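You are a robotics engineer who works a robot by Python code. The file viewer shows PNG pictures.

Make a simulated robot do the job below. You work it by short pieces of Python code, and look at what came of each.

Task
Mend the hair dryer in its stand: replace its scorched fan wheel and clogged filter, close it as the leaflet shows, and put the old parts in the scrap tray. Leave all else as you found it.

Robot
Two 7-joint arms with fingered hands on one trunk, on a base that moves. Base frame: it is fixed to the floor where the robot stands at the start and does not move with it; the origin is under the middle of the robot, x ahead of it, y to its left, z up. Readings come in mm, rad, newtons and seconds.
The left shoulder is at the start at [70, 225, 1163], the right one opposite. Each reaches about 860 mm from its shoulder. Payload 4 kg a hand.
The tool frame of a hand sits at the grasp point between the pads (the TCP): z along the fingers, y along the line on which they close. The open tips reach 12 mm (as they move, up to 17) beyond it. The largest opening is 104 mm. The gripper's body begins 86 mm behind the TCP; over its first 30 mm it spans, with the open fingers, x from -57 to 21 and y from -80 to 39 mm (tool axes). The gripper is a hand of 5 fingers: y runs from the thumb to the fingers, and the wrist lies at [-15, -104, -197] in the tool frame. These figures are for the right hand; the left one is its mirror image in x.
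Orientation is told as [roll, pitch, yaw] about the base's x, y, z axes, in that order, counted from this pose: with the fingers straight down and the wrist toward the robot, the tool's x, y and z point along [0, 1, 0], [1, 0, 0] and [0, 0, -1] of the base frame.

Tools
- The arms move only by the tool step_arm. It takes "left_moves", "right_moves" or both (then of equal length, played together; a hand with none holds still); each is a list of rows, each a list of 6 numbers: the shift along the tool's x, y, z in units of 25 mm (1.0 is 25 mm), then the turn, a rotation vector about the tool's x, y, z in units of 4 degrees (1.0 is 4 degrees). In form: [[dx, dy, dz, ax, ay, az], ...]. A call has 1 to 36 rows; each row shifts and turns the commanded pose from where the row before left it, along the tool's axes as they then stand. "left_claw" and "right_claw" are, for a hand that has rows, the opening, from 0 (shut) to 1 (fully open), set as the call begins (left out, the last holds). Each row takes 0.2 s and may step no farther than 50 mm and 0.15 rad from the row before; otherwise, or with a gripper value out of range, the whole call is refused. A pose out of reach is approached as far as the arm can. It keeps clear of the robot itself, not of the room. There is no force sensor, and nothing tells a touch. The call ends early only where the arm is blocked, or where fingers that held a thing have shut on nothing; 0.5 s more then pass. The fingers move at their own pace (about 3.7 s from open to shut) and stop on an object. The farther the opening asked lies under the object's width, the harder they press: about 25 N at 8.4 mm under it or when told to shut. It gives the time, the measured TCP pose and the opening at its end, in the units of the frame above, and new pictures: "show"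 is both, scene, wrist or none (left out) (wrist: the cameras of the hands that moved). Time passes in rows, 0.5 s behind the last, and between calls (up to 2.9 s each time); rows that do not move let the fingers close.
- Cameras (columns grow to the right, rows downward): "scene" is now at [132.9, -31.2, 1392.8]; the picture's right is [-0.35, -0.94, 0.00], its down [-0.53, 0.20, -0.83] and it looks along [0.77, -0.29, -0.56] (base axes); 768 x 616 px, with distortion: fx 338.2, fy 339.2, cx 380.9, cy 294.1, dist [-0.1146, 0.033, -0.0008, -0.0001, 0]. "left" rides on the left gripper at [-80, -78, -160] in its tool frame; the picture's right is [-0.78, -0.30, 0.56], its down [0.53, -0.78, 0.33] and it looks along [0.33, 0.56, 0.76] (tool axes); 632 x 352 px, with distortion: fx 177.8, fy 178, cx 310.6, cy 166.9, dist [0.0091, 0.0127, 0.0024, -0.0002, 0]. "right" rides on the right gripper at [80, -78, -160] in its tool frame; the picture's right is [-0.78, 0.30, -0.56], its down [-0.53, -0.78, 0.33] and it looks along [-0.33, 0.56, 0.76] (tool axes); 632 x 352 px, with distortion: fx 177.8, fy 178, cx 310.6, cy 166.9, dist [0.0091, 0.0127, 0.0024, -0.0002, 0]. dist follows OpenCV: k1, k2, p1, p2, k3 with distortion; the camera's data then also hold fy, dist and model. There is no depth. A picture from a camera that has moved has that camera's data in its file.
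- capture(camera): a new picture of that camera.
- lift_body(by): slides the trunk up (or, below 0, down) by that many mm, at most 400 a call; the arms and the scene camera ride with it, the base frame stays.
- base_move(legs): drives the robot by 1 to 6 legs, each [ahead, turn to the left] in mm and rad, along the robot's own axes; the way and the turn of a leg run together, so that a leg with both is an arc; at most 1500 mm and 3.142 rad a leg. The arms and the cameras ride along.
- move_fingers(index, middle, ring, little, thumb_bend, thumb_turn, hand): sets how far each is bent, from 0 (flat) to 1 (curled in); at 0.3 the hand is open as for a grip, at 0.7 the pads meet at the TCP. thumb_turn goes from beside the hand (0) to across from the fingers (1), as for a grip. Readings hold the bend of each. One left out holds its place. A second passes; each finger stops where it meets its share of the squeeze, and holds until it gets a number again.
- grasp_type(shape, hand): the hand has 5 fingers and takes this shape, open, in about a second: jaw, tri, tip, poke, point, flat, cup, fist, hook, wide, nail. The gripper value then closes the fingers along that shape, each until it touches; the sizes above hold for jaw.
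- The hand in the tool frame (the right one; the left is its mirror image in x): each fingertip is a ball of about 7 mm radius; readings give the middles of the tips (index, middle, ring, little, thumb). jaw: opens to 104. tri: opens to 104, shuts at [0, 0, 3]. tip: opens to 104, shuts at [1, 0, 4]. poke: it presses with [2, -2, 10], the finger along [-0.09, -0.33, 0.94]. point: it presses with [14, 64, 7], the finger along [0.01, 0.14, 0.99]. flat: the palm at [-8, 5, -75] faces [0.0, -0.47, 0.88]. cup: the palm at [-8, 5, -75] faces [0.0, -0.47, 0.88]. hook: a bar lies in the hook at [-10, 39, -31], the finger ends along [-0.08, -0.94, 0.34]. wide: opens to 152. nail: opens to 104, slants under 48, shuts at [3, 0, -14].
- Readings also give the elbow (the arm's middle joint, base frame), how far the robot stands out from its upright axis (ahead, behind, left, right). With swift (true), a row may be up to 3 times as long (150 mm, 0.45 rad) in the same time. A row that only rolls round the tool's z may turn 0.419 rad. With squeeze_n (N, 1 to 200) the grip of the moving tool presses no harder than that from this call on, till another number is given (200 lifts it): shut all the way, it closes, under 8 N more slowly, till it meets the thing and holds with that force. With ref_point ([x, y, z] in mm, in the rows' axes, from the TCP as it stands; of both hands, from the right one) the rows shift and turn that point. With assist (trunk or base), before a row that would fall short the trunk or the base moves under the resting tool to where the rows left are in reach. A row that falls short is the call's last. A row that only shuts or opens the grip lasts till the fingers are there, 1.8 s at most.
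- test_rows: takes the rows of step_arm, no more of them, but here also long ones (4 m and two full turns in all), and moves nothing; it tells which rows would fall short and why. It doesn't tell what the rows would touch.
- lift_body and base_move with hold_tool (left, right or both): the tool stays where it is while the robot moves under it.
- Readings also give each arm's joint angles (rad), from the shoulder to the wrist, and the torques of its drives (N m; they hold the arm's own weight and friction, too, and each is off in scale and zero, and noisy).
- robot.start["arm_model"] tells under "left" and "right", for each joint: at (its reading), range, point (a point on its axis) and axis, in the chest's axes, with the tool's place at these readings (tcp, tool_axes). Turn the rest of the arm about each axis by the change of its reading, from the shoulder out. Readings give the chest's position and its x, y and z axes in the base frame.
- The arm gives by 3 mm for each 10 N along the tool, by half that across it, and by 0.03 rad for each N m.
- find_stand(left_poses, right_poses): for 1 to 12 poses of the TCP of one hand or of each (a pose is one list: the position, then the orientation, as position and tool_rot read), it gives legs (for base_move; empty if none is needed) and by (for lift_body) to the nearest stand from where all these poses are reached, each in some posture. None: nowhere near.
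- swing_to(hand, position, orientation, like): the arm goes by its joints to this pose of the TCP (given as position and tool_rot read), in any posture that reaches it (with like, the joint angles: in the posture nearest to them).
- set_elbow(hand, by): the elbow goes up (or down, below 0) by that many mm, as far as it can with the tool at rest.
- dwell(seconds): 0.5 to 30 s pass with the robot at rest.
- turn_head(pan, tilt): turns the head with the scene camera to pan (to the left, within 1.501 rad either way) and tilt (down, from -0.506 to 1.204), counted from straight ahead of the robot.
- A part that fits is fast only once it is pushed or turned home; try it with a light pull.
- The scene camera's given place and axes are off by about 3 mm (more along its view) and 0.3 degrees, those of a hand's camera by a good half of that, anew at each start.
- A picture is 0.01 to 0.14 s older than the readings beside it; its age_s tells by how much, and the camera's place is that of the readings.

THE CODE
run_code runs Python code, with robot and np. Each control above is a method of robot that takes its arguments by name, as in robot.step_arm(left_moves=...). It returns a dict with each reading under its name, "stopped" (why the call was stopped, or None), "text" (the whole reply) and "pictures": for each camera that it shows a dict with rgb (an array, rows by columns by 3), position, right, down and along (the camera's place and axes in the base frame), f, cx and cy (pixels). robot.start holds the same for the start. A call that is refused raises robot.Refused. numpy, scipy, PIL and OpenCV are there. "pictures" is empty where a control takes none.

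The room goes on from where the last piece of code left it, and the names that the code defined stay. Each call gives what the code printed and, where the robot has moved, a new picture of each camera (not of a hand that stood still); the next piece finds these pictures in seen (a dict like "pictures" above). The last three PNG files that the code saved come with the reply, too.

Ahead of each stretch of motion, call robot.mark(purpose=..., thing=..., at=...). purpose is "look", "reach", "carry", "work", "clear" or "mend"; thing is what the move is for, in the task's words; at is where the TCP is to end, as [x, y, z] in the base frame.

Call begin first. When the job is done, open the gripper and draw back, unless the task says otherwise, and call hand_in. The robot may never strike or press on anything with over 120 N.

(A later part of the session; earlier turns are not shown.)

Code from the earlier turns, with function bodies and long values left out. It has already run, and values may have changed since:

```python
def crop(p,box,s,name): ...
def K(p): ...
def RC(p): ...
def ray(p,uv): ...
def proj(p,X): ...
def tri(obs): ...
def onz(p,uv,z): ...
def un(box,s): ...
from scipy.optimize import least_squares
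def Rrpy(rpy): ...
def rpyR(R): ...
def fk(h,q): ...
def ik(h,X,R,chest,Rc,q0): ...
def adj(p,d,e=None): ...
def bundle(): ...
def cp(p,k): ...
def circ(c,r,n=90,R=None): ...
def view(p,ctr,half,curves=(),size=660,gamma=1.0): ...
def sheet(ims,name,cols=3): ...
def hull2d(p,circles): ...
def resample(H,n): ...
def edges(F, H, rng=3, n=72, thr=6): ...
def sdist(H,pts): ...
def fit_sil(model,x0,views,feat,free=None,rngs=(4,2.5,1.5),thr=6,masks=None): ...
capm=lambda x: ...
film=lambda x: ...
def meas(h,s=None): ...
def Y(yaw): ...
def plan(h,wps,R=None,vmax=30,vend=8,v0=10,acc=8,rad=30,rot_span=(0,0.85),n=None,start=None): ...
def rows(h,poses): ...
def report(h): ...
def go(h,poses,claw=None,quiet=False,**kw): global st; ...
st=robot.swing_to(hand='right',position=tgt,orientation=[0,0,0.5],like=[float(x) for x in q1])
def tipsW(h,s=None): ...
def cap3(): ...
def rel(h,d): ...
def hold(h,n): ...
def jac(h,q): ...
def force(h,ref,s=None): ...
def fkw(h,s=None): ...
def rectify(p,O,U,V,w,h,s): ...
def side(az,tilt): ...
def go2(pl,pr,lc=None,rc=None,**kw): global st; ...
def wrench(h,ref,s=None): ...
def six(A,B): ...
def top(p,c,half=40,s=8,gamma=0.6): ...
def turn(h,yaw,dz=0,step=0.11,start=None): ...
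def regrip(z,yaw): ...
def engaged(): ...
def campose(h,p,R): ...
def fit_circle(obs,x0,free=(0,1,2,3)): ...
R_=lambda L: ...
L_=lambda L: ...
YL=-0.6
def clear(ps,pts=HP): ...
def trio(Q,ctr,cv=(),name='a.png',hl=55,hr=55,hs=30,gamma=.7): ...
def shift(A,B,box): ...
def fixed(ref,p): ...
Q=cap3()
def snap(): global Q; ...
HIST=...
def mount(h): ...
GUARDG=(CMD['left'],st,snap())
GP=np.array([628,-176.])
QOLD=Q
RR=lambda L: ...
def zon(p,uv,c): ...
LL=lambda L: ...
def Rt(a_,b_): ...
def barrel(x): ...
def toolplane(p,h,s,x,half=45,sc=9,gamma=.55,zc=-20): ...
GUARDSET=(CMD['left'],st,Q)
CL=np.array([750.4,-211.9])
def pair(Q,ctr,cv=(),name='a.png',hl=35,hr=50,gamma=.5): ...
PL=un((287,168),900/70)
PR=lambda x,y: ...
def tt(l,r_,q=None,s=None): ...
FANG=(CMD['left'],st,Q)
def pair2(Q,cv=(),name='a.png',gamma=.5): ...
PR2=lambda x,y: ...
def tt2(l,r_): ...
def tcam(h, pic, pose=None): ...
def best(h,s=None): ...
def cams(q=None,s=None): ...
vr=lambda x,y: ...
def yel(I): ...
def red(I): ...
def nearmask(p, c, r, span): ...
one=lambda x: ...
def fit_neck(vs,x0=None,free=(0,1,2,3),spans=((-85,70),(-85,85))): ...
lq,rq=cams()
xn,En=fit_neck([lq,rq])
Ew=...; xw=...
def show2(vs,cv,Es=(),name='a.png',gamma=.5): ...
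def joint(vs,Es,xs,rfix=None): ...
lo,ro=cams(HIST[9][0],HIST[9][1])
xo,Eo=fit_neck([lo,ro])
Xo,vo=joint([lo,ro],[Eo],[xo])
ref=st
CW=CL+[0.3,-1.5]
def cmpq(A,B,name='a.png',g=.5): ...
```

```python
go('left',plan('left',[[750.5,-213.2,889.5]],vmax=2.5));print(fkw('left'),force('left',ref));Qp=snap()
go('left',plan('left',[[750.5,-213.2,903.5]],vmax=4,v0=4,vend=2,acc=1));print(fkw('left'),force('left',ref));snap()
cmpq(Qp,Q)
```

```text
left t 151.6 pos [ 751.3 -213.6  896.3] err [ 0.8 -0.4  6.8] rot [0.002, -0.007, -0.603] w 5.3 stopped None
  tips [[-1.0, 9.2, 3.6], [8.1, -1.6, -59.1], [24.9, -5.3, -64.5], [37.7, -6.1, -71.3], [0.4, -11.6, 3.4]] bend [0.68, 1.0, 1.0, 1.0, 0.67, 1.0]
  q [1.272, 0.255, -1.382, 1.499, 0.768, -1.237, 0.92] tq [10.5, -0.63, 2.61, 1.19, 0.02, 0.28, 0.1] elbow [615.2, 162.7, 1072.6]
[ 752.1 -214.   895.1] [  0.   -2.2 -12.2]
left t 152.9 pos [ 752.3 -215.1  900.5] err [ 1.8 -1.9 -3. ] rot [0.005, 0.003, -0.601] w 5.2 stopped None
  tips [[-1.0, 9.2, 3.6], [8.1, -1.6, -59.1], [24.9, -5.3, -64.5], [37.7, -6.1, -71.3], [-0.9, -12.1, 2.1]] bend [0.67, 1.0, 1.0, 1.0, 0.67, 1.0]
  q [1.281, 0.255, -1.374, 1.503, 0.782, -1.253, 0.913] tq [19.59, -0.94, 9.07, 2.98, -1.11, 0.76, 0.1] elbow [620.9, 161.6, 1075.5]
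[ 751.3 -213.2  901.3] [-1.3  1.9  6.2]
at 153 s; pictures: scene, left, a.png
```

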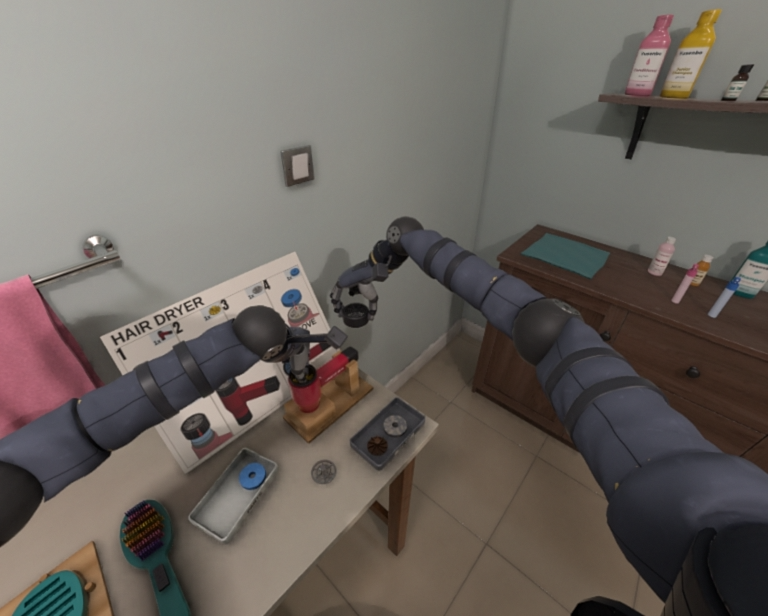

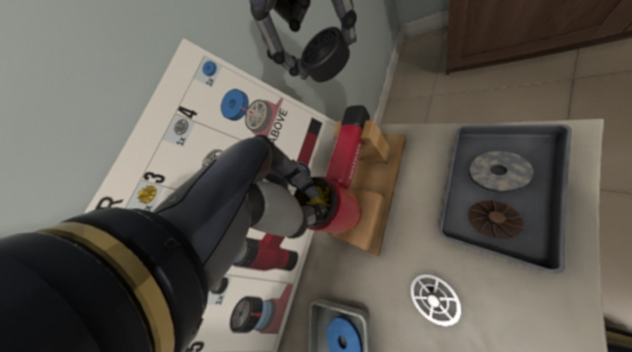

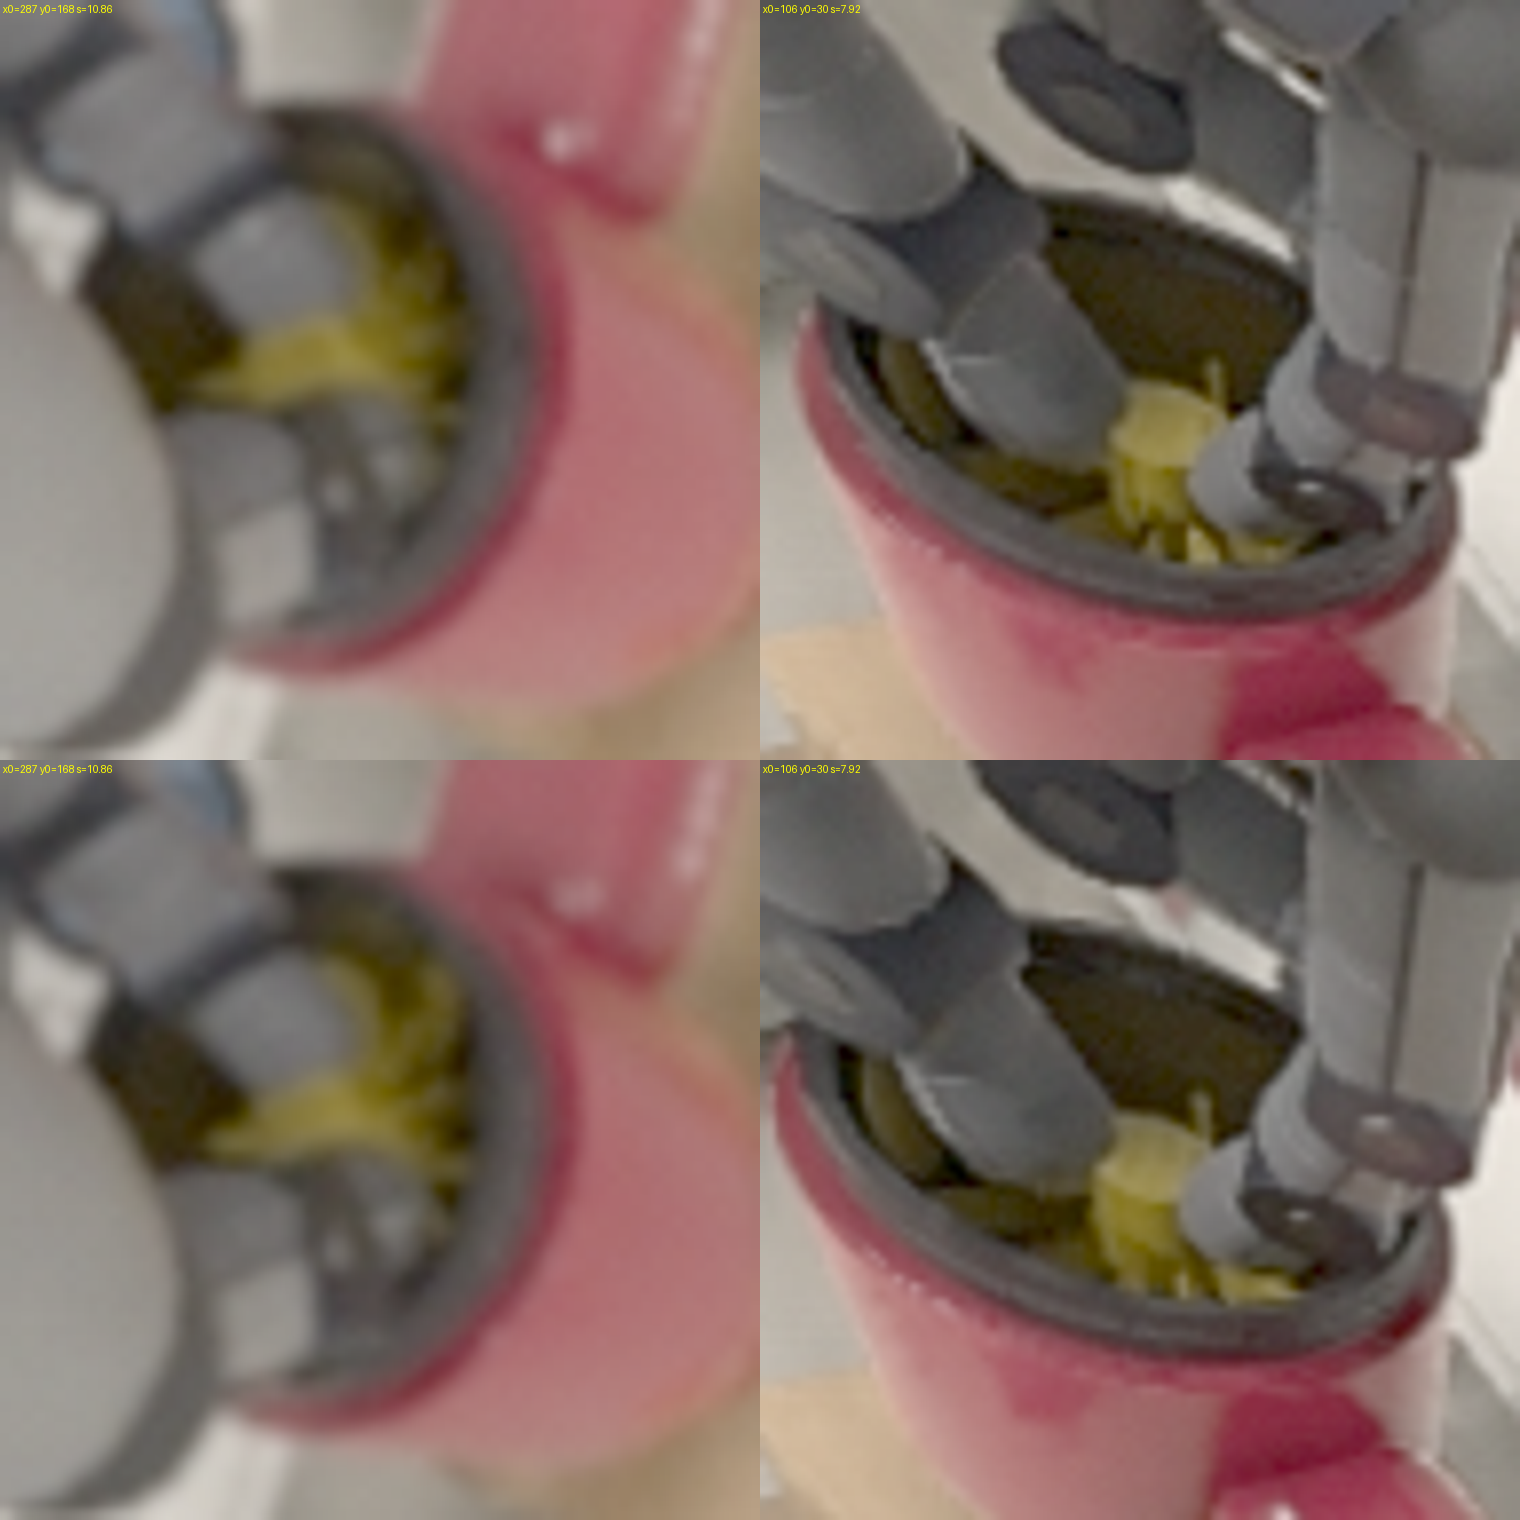

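```python
go('left',plan('left',[[750.5,-213.2,897.3]],vmax=3.2),quiet=True)
robot.mark(purpose='reach',thing='fan guard',at=[628,-176,779])
go('left',hold('left',3)+plan('left',[[750.5,-213.2,940],[668,-188,928],[*GP,845],[*GP,779.2]],vmax=26,vend=3,v0=3,acc=4,rad=[14,35,35]),claw=0.15)
snap();print(fkw('left'))
sheet([view(GUARDSET[2]['left'],(322,203),35,[],700,.5),view(Q['left'],(322,203),35,[],700,.5),view(QOLD['right'],(157,80),48,[],700,.5),view(Q['right'],(157,80),48,[],700,.5)],'a.png',2)
```

```text
left t 159.4 pos [ 626.7 -176.   779.6] err [-1.3  0.   0.4] rot [0.003, 0.001, -0.603] w 14.3 stopped None
  tips [[-0.6, 14.9, 3.9], [9.0, -3.9, -47.3], [24.7, -6.5, -55.1], [37.1, -7.7, -62.9], [-0.2, -15.8, 3.5]] bend [0.63, 0.93, 0.95, 0.96, 0.65, 1.0]
  q [1.044, 0.349, -1.585, 1.843, 0.429, -1.29, 1.265] tq [13.62, -0.25, 6.58, 4.22, -1.0, 0.4, 0.05] elbow [590.9, 198.5, 1005.3]
[ 626.  -176.5  780.2]
at 159 s; pictures: scene, left, a.png
```

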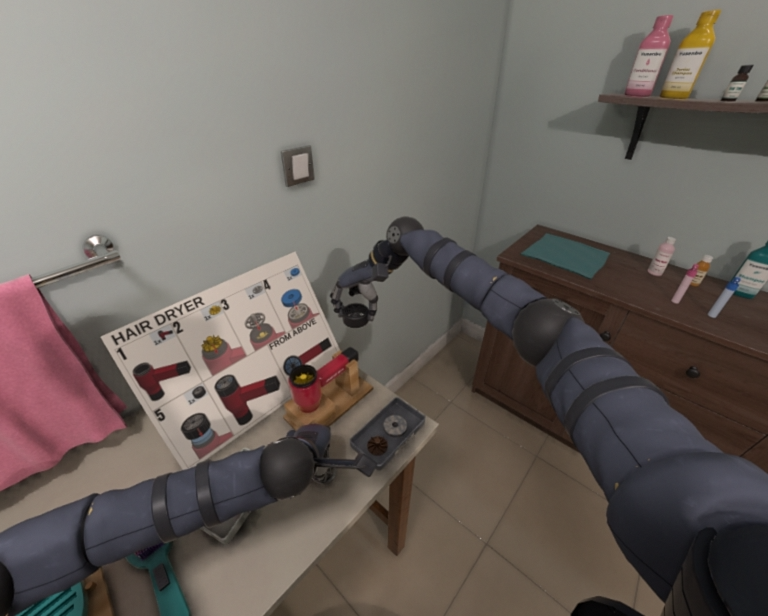

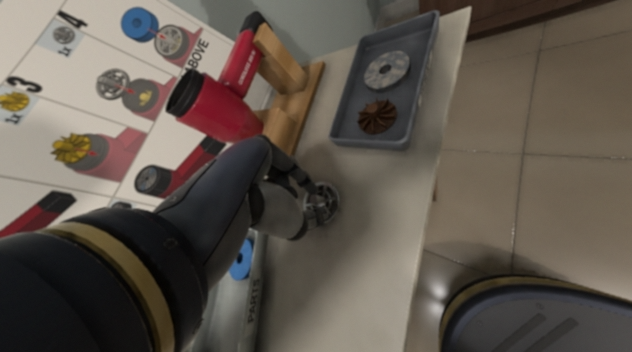

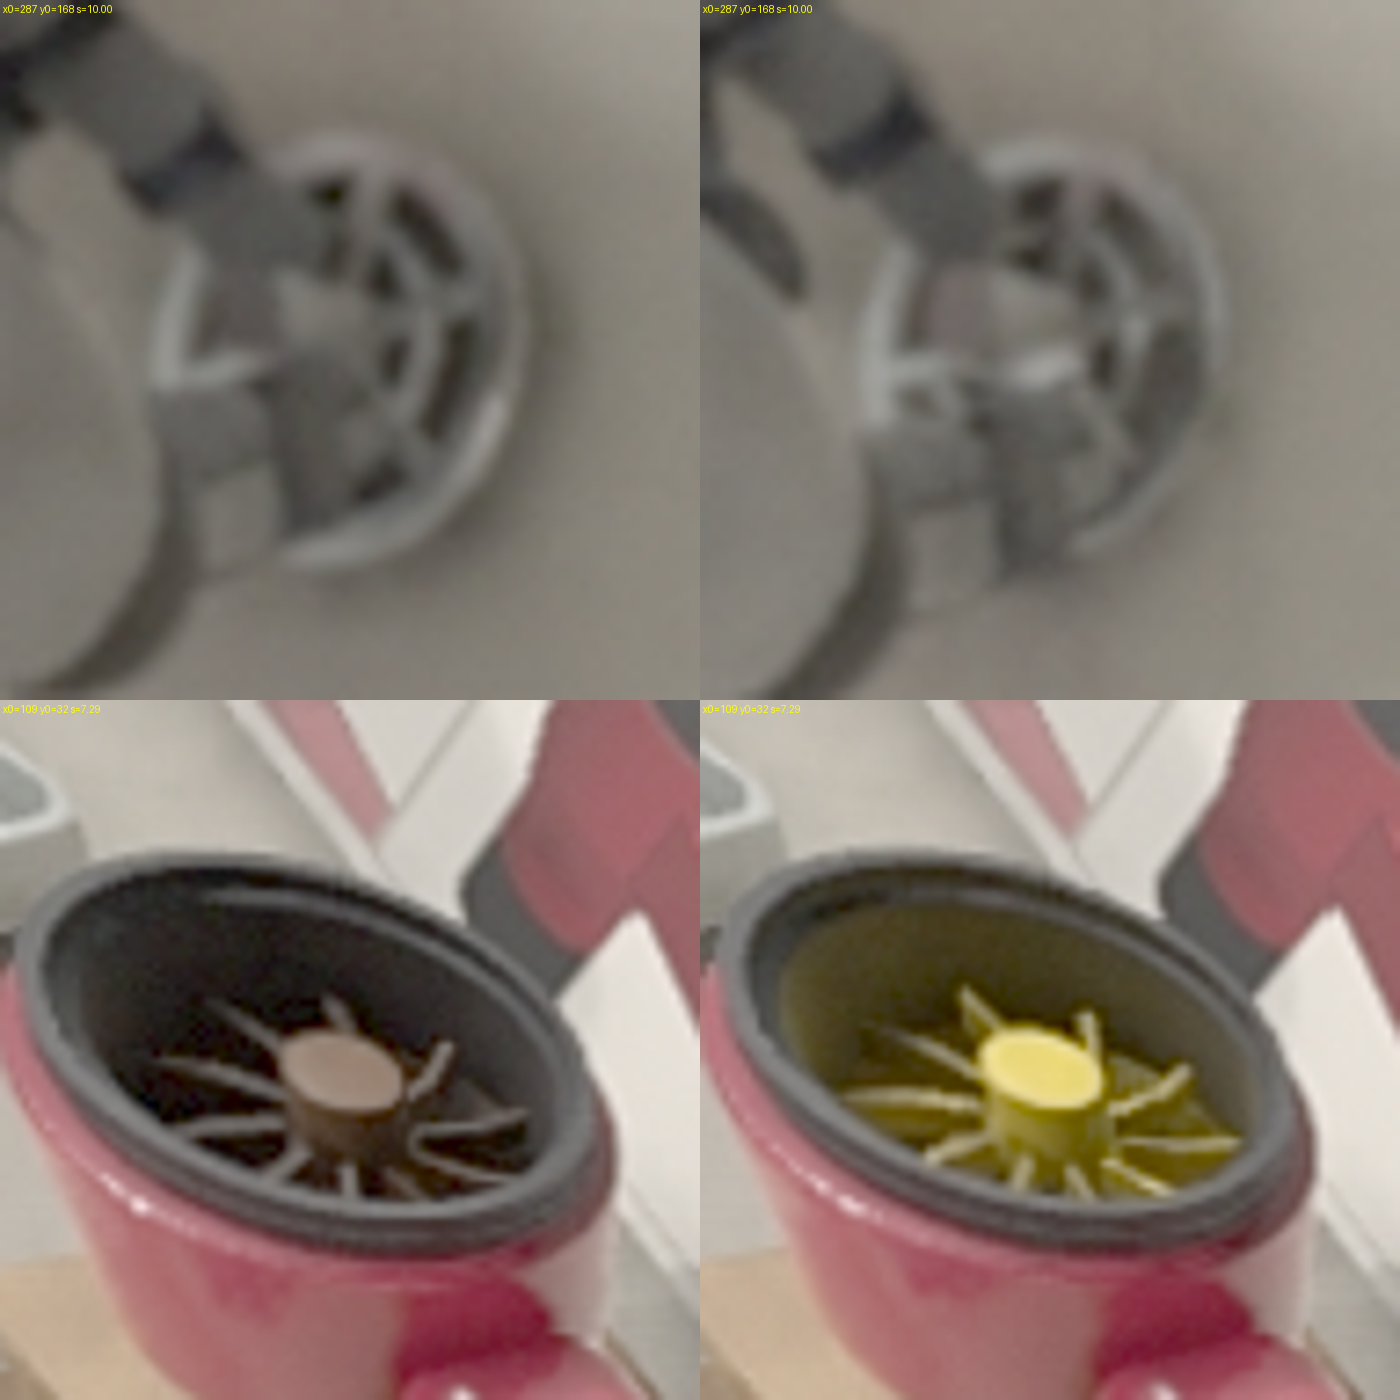

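```python
go('left',[(rel('left',[0.9,0,-0.8]),Y(YL))]*5,claw=0.0,squeeze_n=12)
robot.mark(purpose='carry',thing='fan guard',at=[750.4,-212,913])
go('left',plan('left',[[*GP,850],[690,-195,950],[*CL,948],[*CL,921]],vmax=28,vend=4,v0=4,acc=6,rad=[35,30,14]))
snap();print(fkw('left'))
cmpq(GUARDG[2],Q)
```

```text
left t 160.9 pos [ 627.4 -176.8  779. ] err [-1.5 -0.8  0.6] rot [0.003, 0.001, -0.603] w 9.2 stopped None
  tips [[-1.3, 11.2, 4.6], [7.9, -4.1, -53.9], [25.7, -6.9, -62.9], [36.0, -7.3, -68.4], [0.2, -10.5, 3.3]] bend [0.67, 0.98, 1.0, 1.0, 0.67, 1.0]
  q [1.042, 0.347, -1.585, 1.836, 0.428, -1.285, 1.264] tq [13.49, -0.79, 6.53, 3.59, -0.9, 0.44, 0.07] elbow [591.2, 198.6, 1003.3]
left t 164.2 pos [ 751.5 -211.5  920.9] err [ 1.1  0.4 -0.1] rot [0.001, 0.001, -0.603] w 6.6 stopped None
  tips [[-1.3, 11.2, 4.6], [8.2, -4.0, -58.1], [25.6, -5.7, -65.4], [37.4, -6.3, -69.6], [0.2, -10.5, 3.3]] bend [0.66, 1.0, 1.0, 1.0, 0.68, 1.0]
  q [1.311, 0.258, -1.358, 1.522, 0.81, -1.286, 0.909] tq [16.92, -0.59, 6.99, 1.86, -0.93, 0.68, 0.07] elbow [622.3, 162.8, 1084.5]
[ 749.6 -212.5  921. ]
at 164 s; pictures: scene, left, a.png
```

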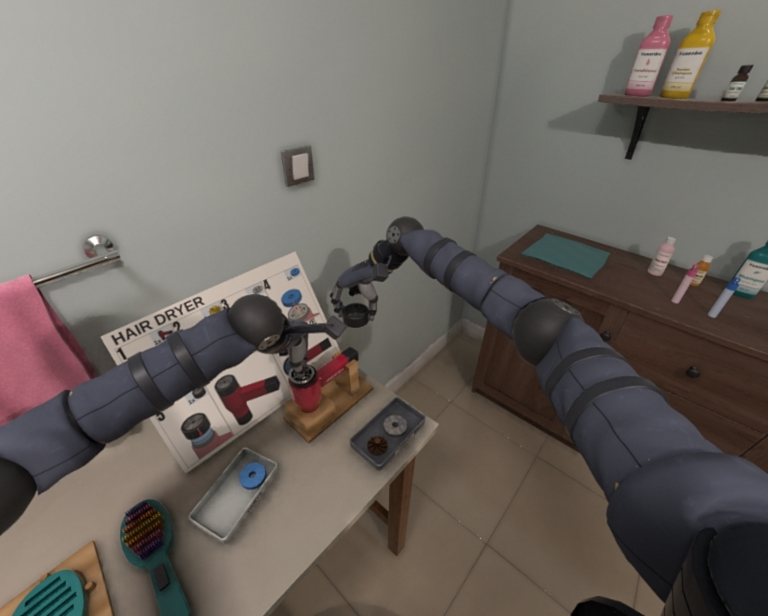

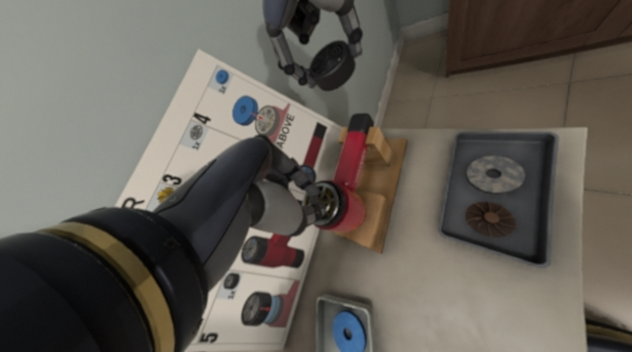

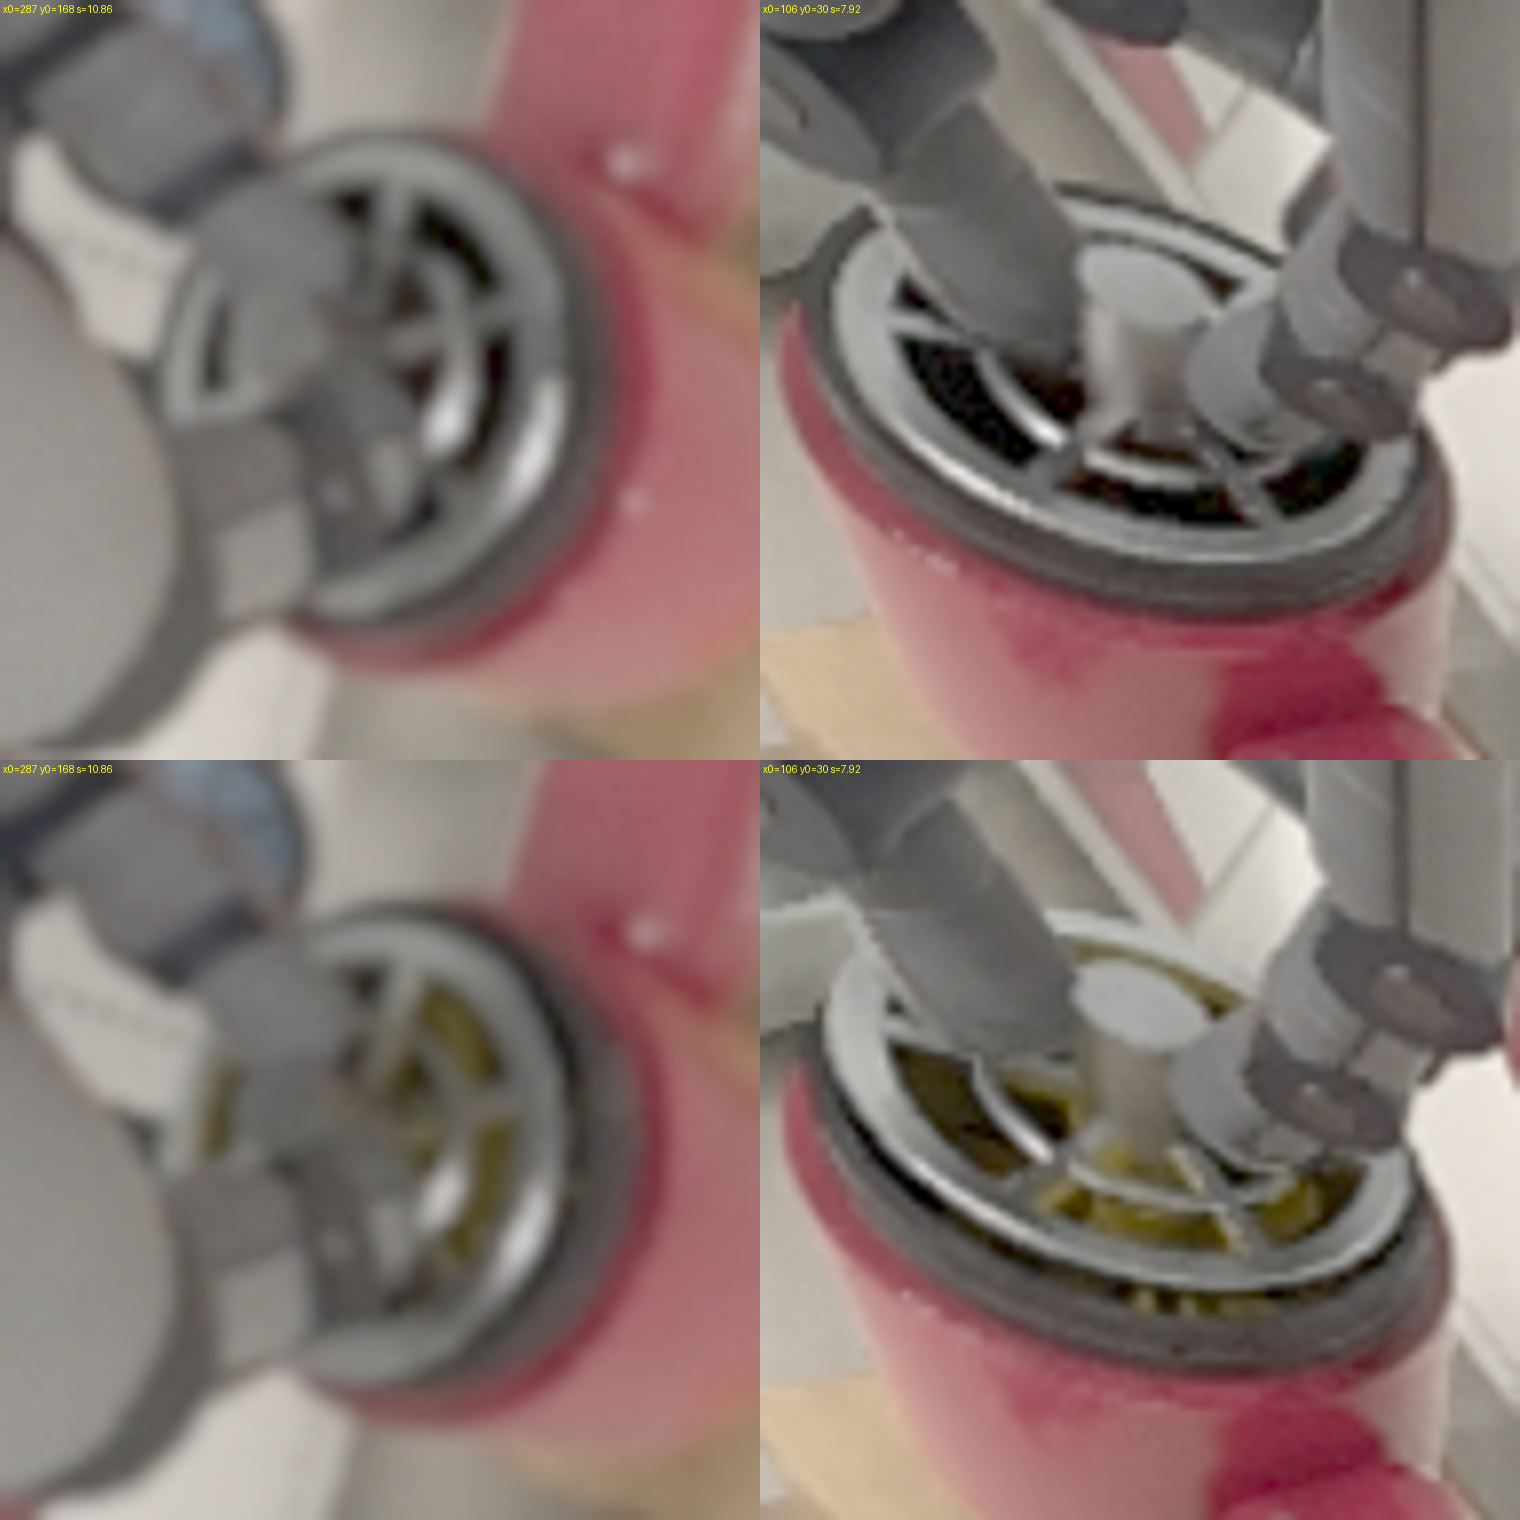

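```python
def dark(I): return -I.mean(2)
def part_off(q,s,z,r_,feat,spans=((-95,90),(-85,85)),thr=8,show=None,rfix=None):
    vs=list(cams(q,s));xn,En=fit_neck(vs);Xn,vs=joint(vs,[En],[xn])
    xn,En=fit_neck(vs,Xn[0])
    x0=np.array([*xn[:2],z,r_])
    xw,Ew=fit_sil(one,x0,vs,feat,rngs=(3,2,1.5),thr=thr,masks=[nearmask(p,x0[:3],r_,sp) for p,sp in zip(vs,spans)])
    X,vs=joint(vs,[En,Ew],[xn,xw],rfix)
    if show: show2(vs,[circ(x[:3],x[3]) for x in X],[En,Ew],show)
    return X,vs
Xa,va=part_off(GUARDG[2],GUARDG[1],902.5,23.8,dark,show='a.png',rfix=[26.4,None])
Xb,vb=part_off(Q,st,906,23.8,dark,show='b.png',rfix=[26.4,None])
v1=un((287,168),760/70);v2=lambda x,y:un((106,30),760/96)(x-760,y)
print(tri([(va[0],v1(280,335)),(va[1],v2(1147,285))])[0]-Xa[0,:3],tri([(vb[0],v1(280,1098-760)),(vb[1],v2(1141,1003-760))])[0]-Xb[0,:3])
```

```text
fit [ 749.94 -212.61  893.71   26.6 ] n [33, 33] med 0.25
[[750.9, -211.41, 893.22, 26.41]] t 1.49 med 0.09 diff [0. 0. 0. 0.]
fit [ 750.97 -211.27  892.76   26.28] n [33, 32] med 0.1
fit [ 751.03 -211.54  902.     24.14] n [38, 35] med 0.11
[[751.0, -211.29, 892.99, 26.4], [751.03, -211.54, 901.99, 24.13]] t -0.0 med 0.11 diff [ 0.02 -0.26  8.99 -2.26]
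fit [ 748.7  -214.71  897.8    26.32] n [16, 31] med 0.14
[[750.15, -213.11, 897.5, 26.28]] t 1.89 med 0.09 diff [0. 0. 0. 0.]
fit [ 750.24 -212.91  897.12   26.16] n [33, 32] med 0.19
Traceback (most recent call last):
  File "code79", line 7, in part_off
    xw,Ew=fit_sil(one,x0,vs,feat,rngs=(3,2,1.5),thr=thr,masks=[nearmask(p,x0[:3],r_,sp) for p,sp in zip(vs,spans)])
          ~~~~~~~^^^^^^^^^^^^^^^^^^^^^^^^^^^^^^^^^^^^^^^^^^^^^^^^^^^^^^^^^^^^^^^^^^^^^^^^^^^^^^^^^^^^^^^^^^^^^^^^^^
  File "code10", line 31, in fit_sil
    s=least_squares(f,x[free],loss='cauchy',f_scale=0.4,diff_step=None,x_scale=1.0,jac='3-point');x[free]=s.x
  File "code10", line 30, in f
    xx=x.copy();xx[free]=y;return np.concatenate([sdist(hull2d(p,model(xx)),e) for p,e in zip(views,Es) if len(e)])
                                                        ~~~~~~^^^^^^^^^^^^^
  File "code10", line 5, in hull2d
    q=proj(p,np.vstack(circles));return q[ConvexHull(q).vertices]
                                          ~~~~~~~~~~^^^
scipy.spatial._qhull.QhullError: QH6154 Qhull precision error: Initial simplex is flat (facet 1 is coplanar with the interior point)

While executing:  | qhull i Qt
Options selected for Qhull 2020.2.r 2020/08/31:
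  run-id 2007590612  incidence  Qtriangulate  _pre-merge  _zero-centrum
  _max-width 9.3e+28  Error-roundoff 7.9e+13  _one-merge 4e+14
  _near-inside 2e+15  Visible-distance 1.6e+14  U-max-coplanar 1.6e+14
  Width-outside 3.2e+14  _wide-facet 9.5e+14  _maxoutside 4.8e+14

The input to qhull appears to be less than 2 dimensional, or a
computation has overflowed.

Qhull could not construct a clearly convex simplex from points:
- p141(v3): 6.5e+10 -1.2e+11
- p140(v2): 5.2e+28 -9.3e+28
- p37(v1): -2.5e+11 4.8e+11

The center point is coplanar with a facet, or a vertex is coplanar
with a neighboring facet.  The maximum round off error for
computing distances is 7.9e+13.  The center point, facets and distances
to the center point are as follows:

center point 1.724e+28 -3.084e+28

facet p140 p37 distance= -2.2e+12
facet p141 p37 distance= -9.7e+26
facet p141 p140 distance= 2.2e+12

These points either have a maximum or minimum x-coordinate, or
they maximize the determinant for k coordinates.  Trial points
are first selected from points that maximize a coordinate.

The min and max coordinates for each dimension are:
  0:  -2.46e+11  5.172e+28  difference= 5.172e+28
  1:  -9.253e+28  4.756e+11  difference= 9.253e+28

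If the input should be full dimensional, you have several options that
may determine an initial simplex:
  - use 'QJ'  to joggle the input and make it full dimensional
  - use 'QbB' to scale the points to the unit cube
  - use 'QR0' to randomly rotate the input for different maximum points
  - use 'Qs'  to search all points for the initial simplex
  - use 'En'  to specify a maximum roundoff error less than 7.9e+13.
  - trace execution with 'T3' to see the determinant for each point.

If the input is lower dimensional:
  - use 'QJ' to joggle the input and make it full dimensional
  - use 'Qbk:0Bk:0' to delete coordinate k from the input.  You should
    pick the coordinate with the least range.  The hull will have the
    correct topology.
  - determine the flat containing the points, rotate the points
    into a coordinate plane, and delete the other coordinates.
  - add one or more points to make the input full dimensional.
at 164 s; pictures: a.png
```

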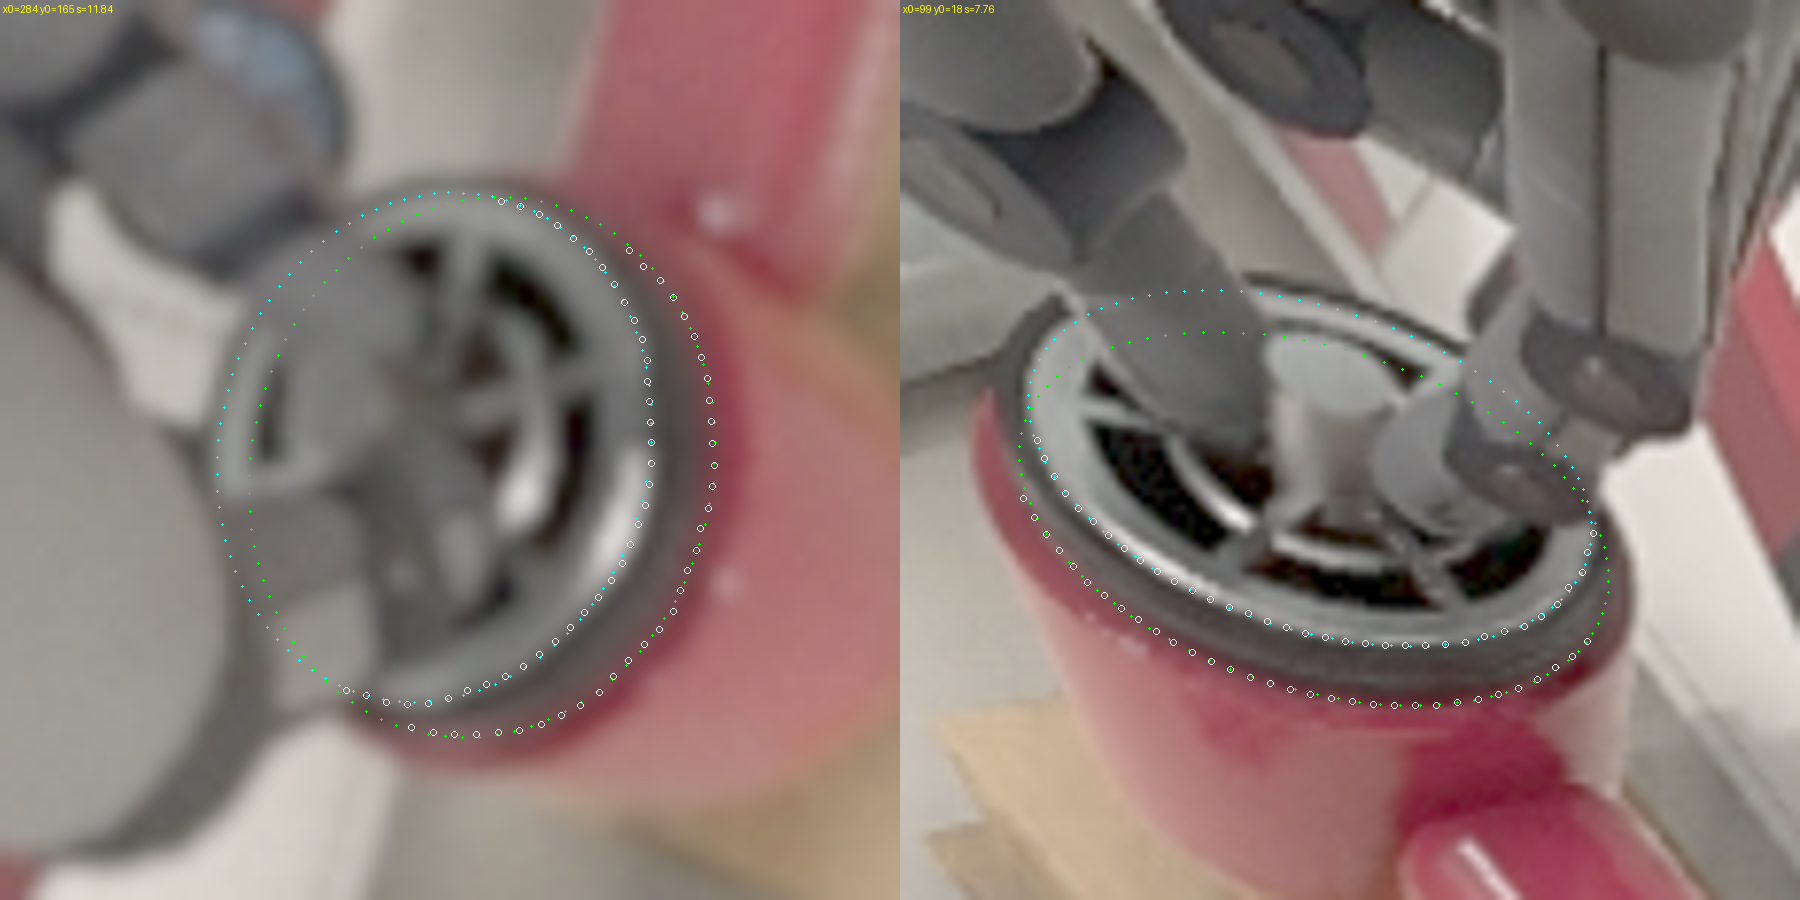

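```python
def part_off(q,s,dz,r_,feat,spans=((-95,90),(-85,85)),thr=8,show=None,rfix=None):
    vs=list(cams(q,s));xn,En=fit_neck(vs);Xn,vs=joint(vs,[En],[xn])
    xn,En=fit_neck(vs,Xn[0])
    x0=np.array([*xn[:2],xn[2]+dz,r_])
    xw,Ew=fit_sil(one,x0,vs,feat,free=[0,1,2],rngs=(3,2,1.5),thr=thr,masks=[nearmask(p,x0[:3],r_,sp) for p,sp in zip(vs,spans)])
    X,vs=joint(vs,[En,Ew],[xn,xw],rfix)
    if show: show2(vs,[circ(x[:3],x[3]) for x in X],[En,Ew],show)
    return X,vs
Xb,vb=part_off(Q,st,13.5,24,dark,show='b.png',rfix=[26.4,None])
v1=un((287,168),760/70);v2=lambda x,y:un((106,30),760/96)(x-760,y)
print(tri([(va[0],v1(280,335)),(va[1],v2(1147,285))])[0]-Xa[0,:3],tri([(vb[0],v1(280,1098-760)),(vb[1],v2(1141,1003-760))])[0]-Xb[0,:3])
```

```text
fit [ 748.7  -214.71  897.8    26.32] n [16, 31] med 0.14
[[750.15, -213.11, 897.5, 26.28]] t 1.89 med 0.09 diff [0. 0. 0. 0.]
fit [ 750.24 -212.91  897.12   26.16] n [33, 32] med 0.19
fit [ 751.16 -210.3   908.01   24.  ] n [35, 35] med 0.15
[[750.64, -212.48, 897.28, 26.39], [751.27, -210.17, 907.94, 23.86]] t 0.41 med 0.1 diff [ 0.62  2.31 10.67 -2.53]
[ 0.29700195 -0.71226587 24.10636895] [ 0.55900421  0.78384317 27.52231685]
at 164 s; pictures: b.png
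```

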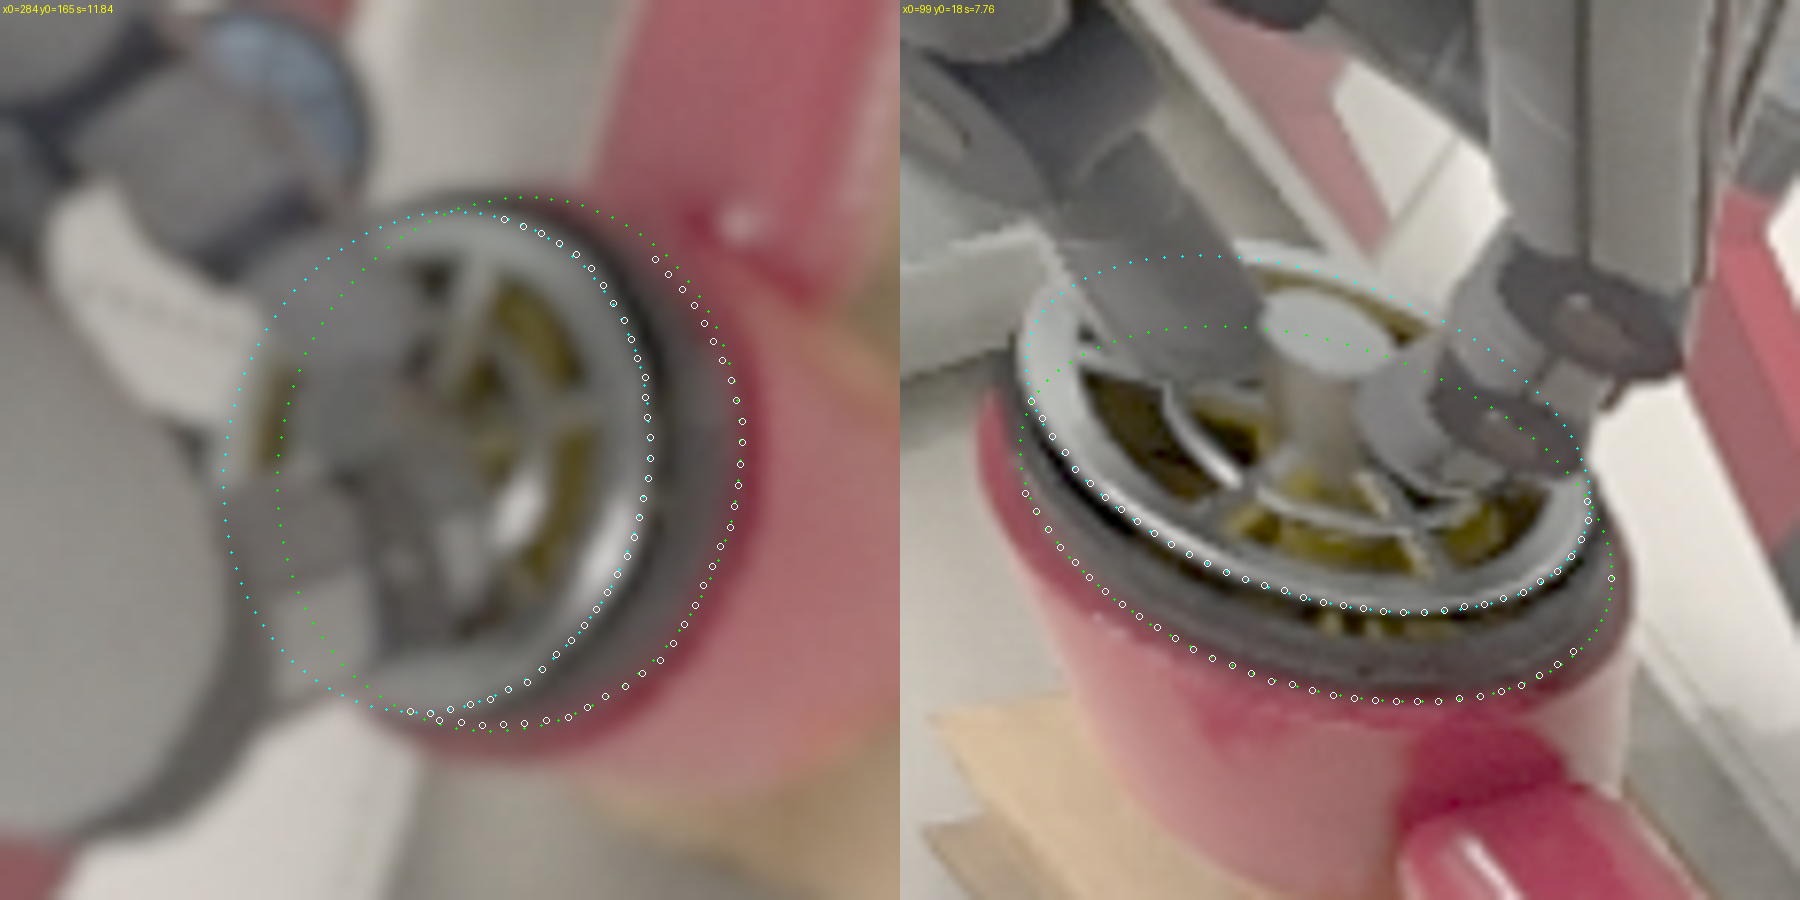

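```python
ref=st;CG=CL+[-0.3,-1.8]
go('left',plan('left',[[*CG,920.3],[*CG,913]],vmax=2.5,v0=2,vend=2,acc=1,rad=.7))
snap();print(fkw('left'),force('left',ref));cmpq(GUARDG[2],Q)
Xb,vb=part_off(Q,st,9,24.1,dark,rfix=[26.4,None])
```

```text
left t 165.6 pos [ 750.6 -215.3  915.3] err [ 0.5 -1.6  2.3] rot [0.001, -0.003, -0.603] w 8.0 stopped None
  tips [[-2.4, 10.0, 4.5], [8.2, -4.0, -58.1], [25.2, -3.8, -65.1], [37.4, -6.3, -69.6], [-0.9, -9.6, 3.4]] bend [0.68, 1.0, 1.0, 1.0, 0.67, 1.0]
  q [1.3, 0.251, -1.361, 1.515, 0.798, -1.278, 0.915] tq [14.8, -0.51, 5.28, 1.57, -0.69, 0.43, 0.08] elbow [626.9, 161.5, 1080.1]
[ 748.6 -215.4  915.2] [ 0.2 -0.4 -4.2]
fit [ 751.01 -214.23  897.08   26.76] n [24, 30] med 0.19
[[751.57, -212.98, 895.79, 26.24]] t 1.19 med 0.09 diff [0. 0. 0. 0.]
fit [ 751.62 -212.59  894.34   25.74] n [34, 31] med 0.11
fit [ 752.44 -211.09  904.     24.1 ] n [31, 33] med 0.3
[[752.11, -212.28, 895.42, 26.4], [752.49, -211.14, 903.97, 23.84]] t 0.47 med 0.17 diff [ 0.38  1.13  8.55 -2.55]
at 166 s; pictures: scene, left, a.png
```

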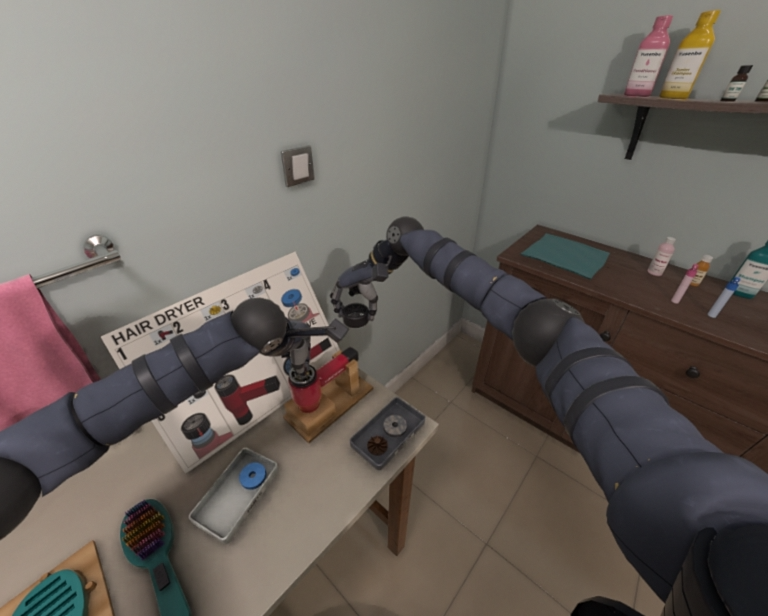

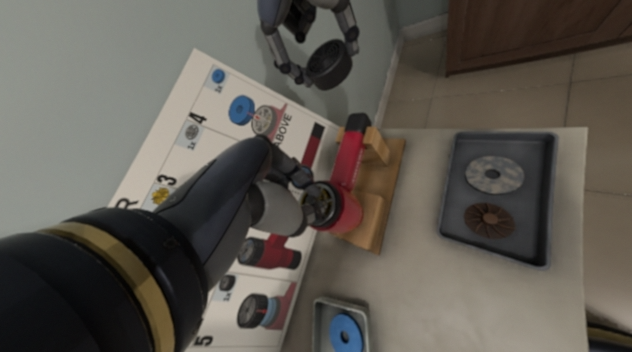

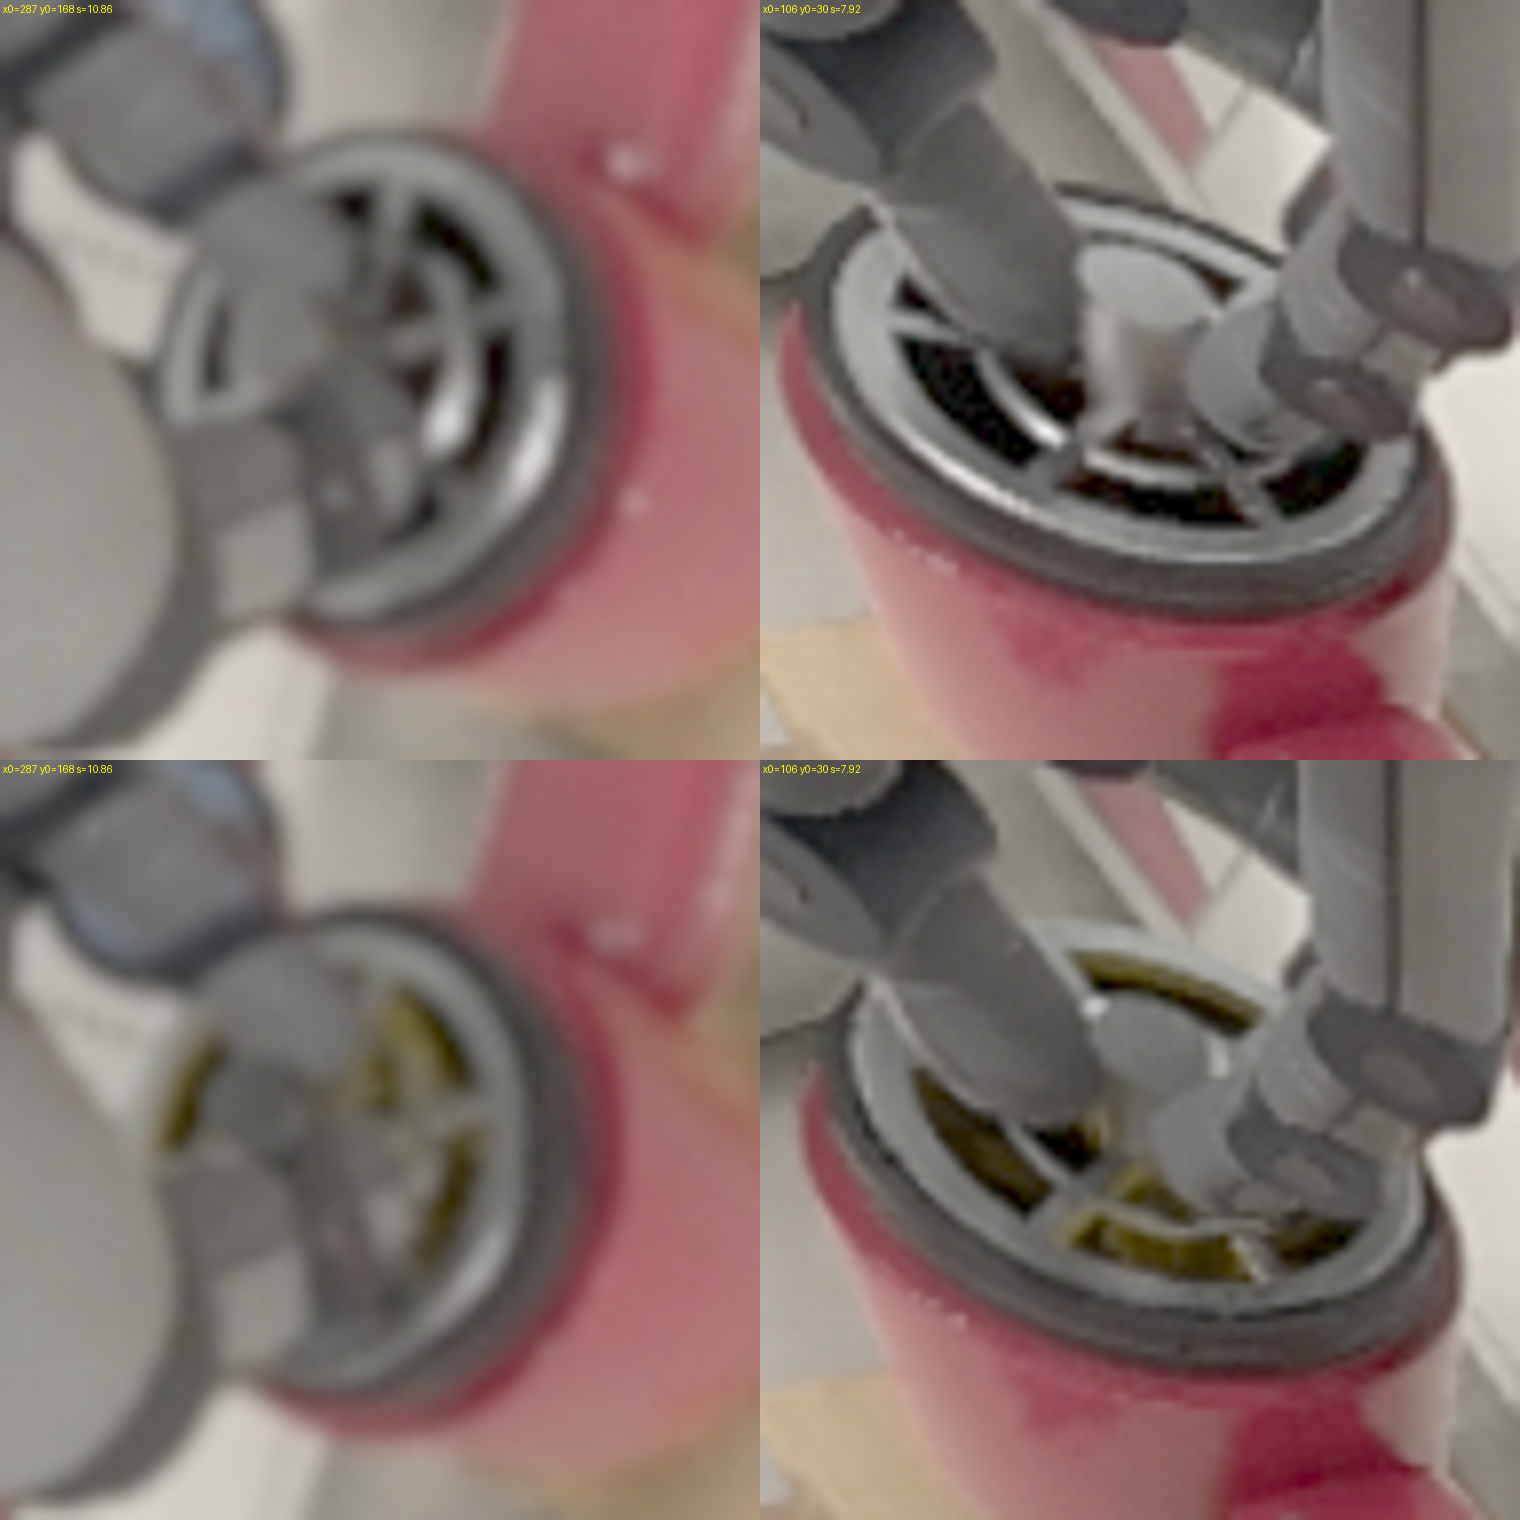

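```python
robot.mark(purpose='work',thing='fan guard',at=[749.5,-215.4,914])
Qp=Q
go('left',[(rel('left',d),Y(YL)) for d in([-0.2,-0.5,2.2],[-0.5,-1.3,2.6],[-0.7,-1.9,2.2],[-0.7,-1.9,1],[-0.6,-1.6,0])])
snap();print(fkw('left'),force('left',ref));cmpq(Qp,Q)
```

```text
left t 167.2 pos [ 749.5 -216.   912.4] err [ 0.  -0.7 -0.6] rot [0.004, 0.003, -0.6] w 0.0 stopped None
  tips [[-1.2, 6.7, 5.1], [7.9, -3.9, -47.1], [24.5, -6.8, -55.8], [37.3, -8.1, -62.1], [0.1, -5.9, 2.9]] bend [0.67, 0.93, 0.95, 0.96, 0.7, 1.0]
  q [1.311, 0.253, -1.379, 1.511, 0.806, -1.269, 0.923] tq [16.61, -0.41, 7.35, 2.55, -0.87, 0.69, 0.02] elbow [622.6, 159.5, 1080.2]
[ 749.8 -214.5  913.7] [-0.9  0.5  1.2]
at 167 s; pictures: scene, left, a.png
```

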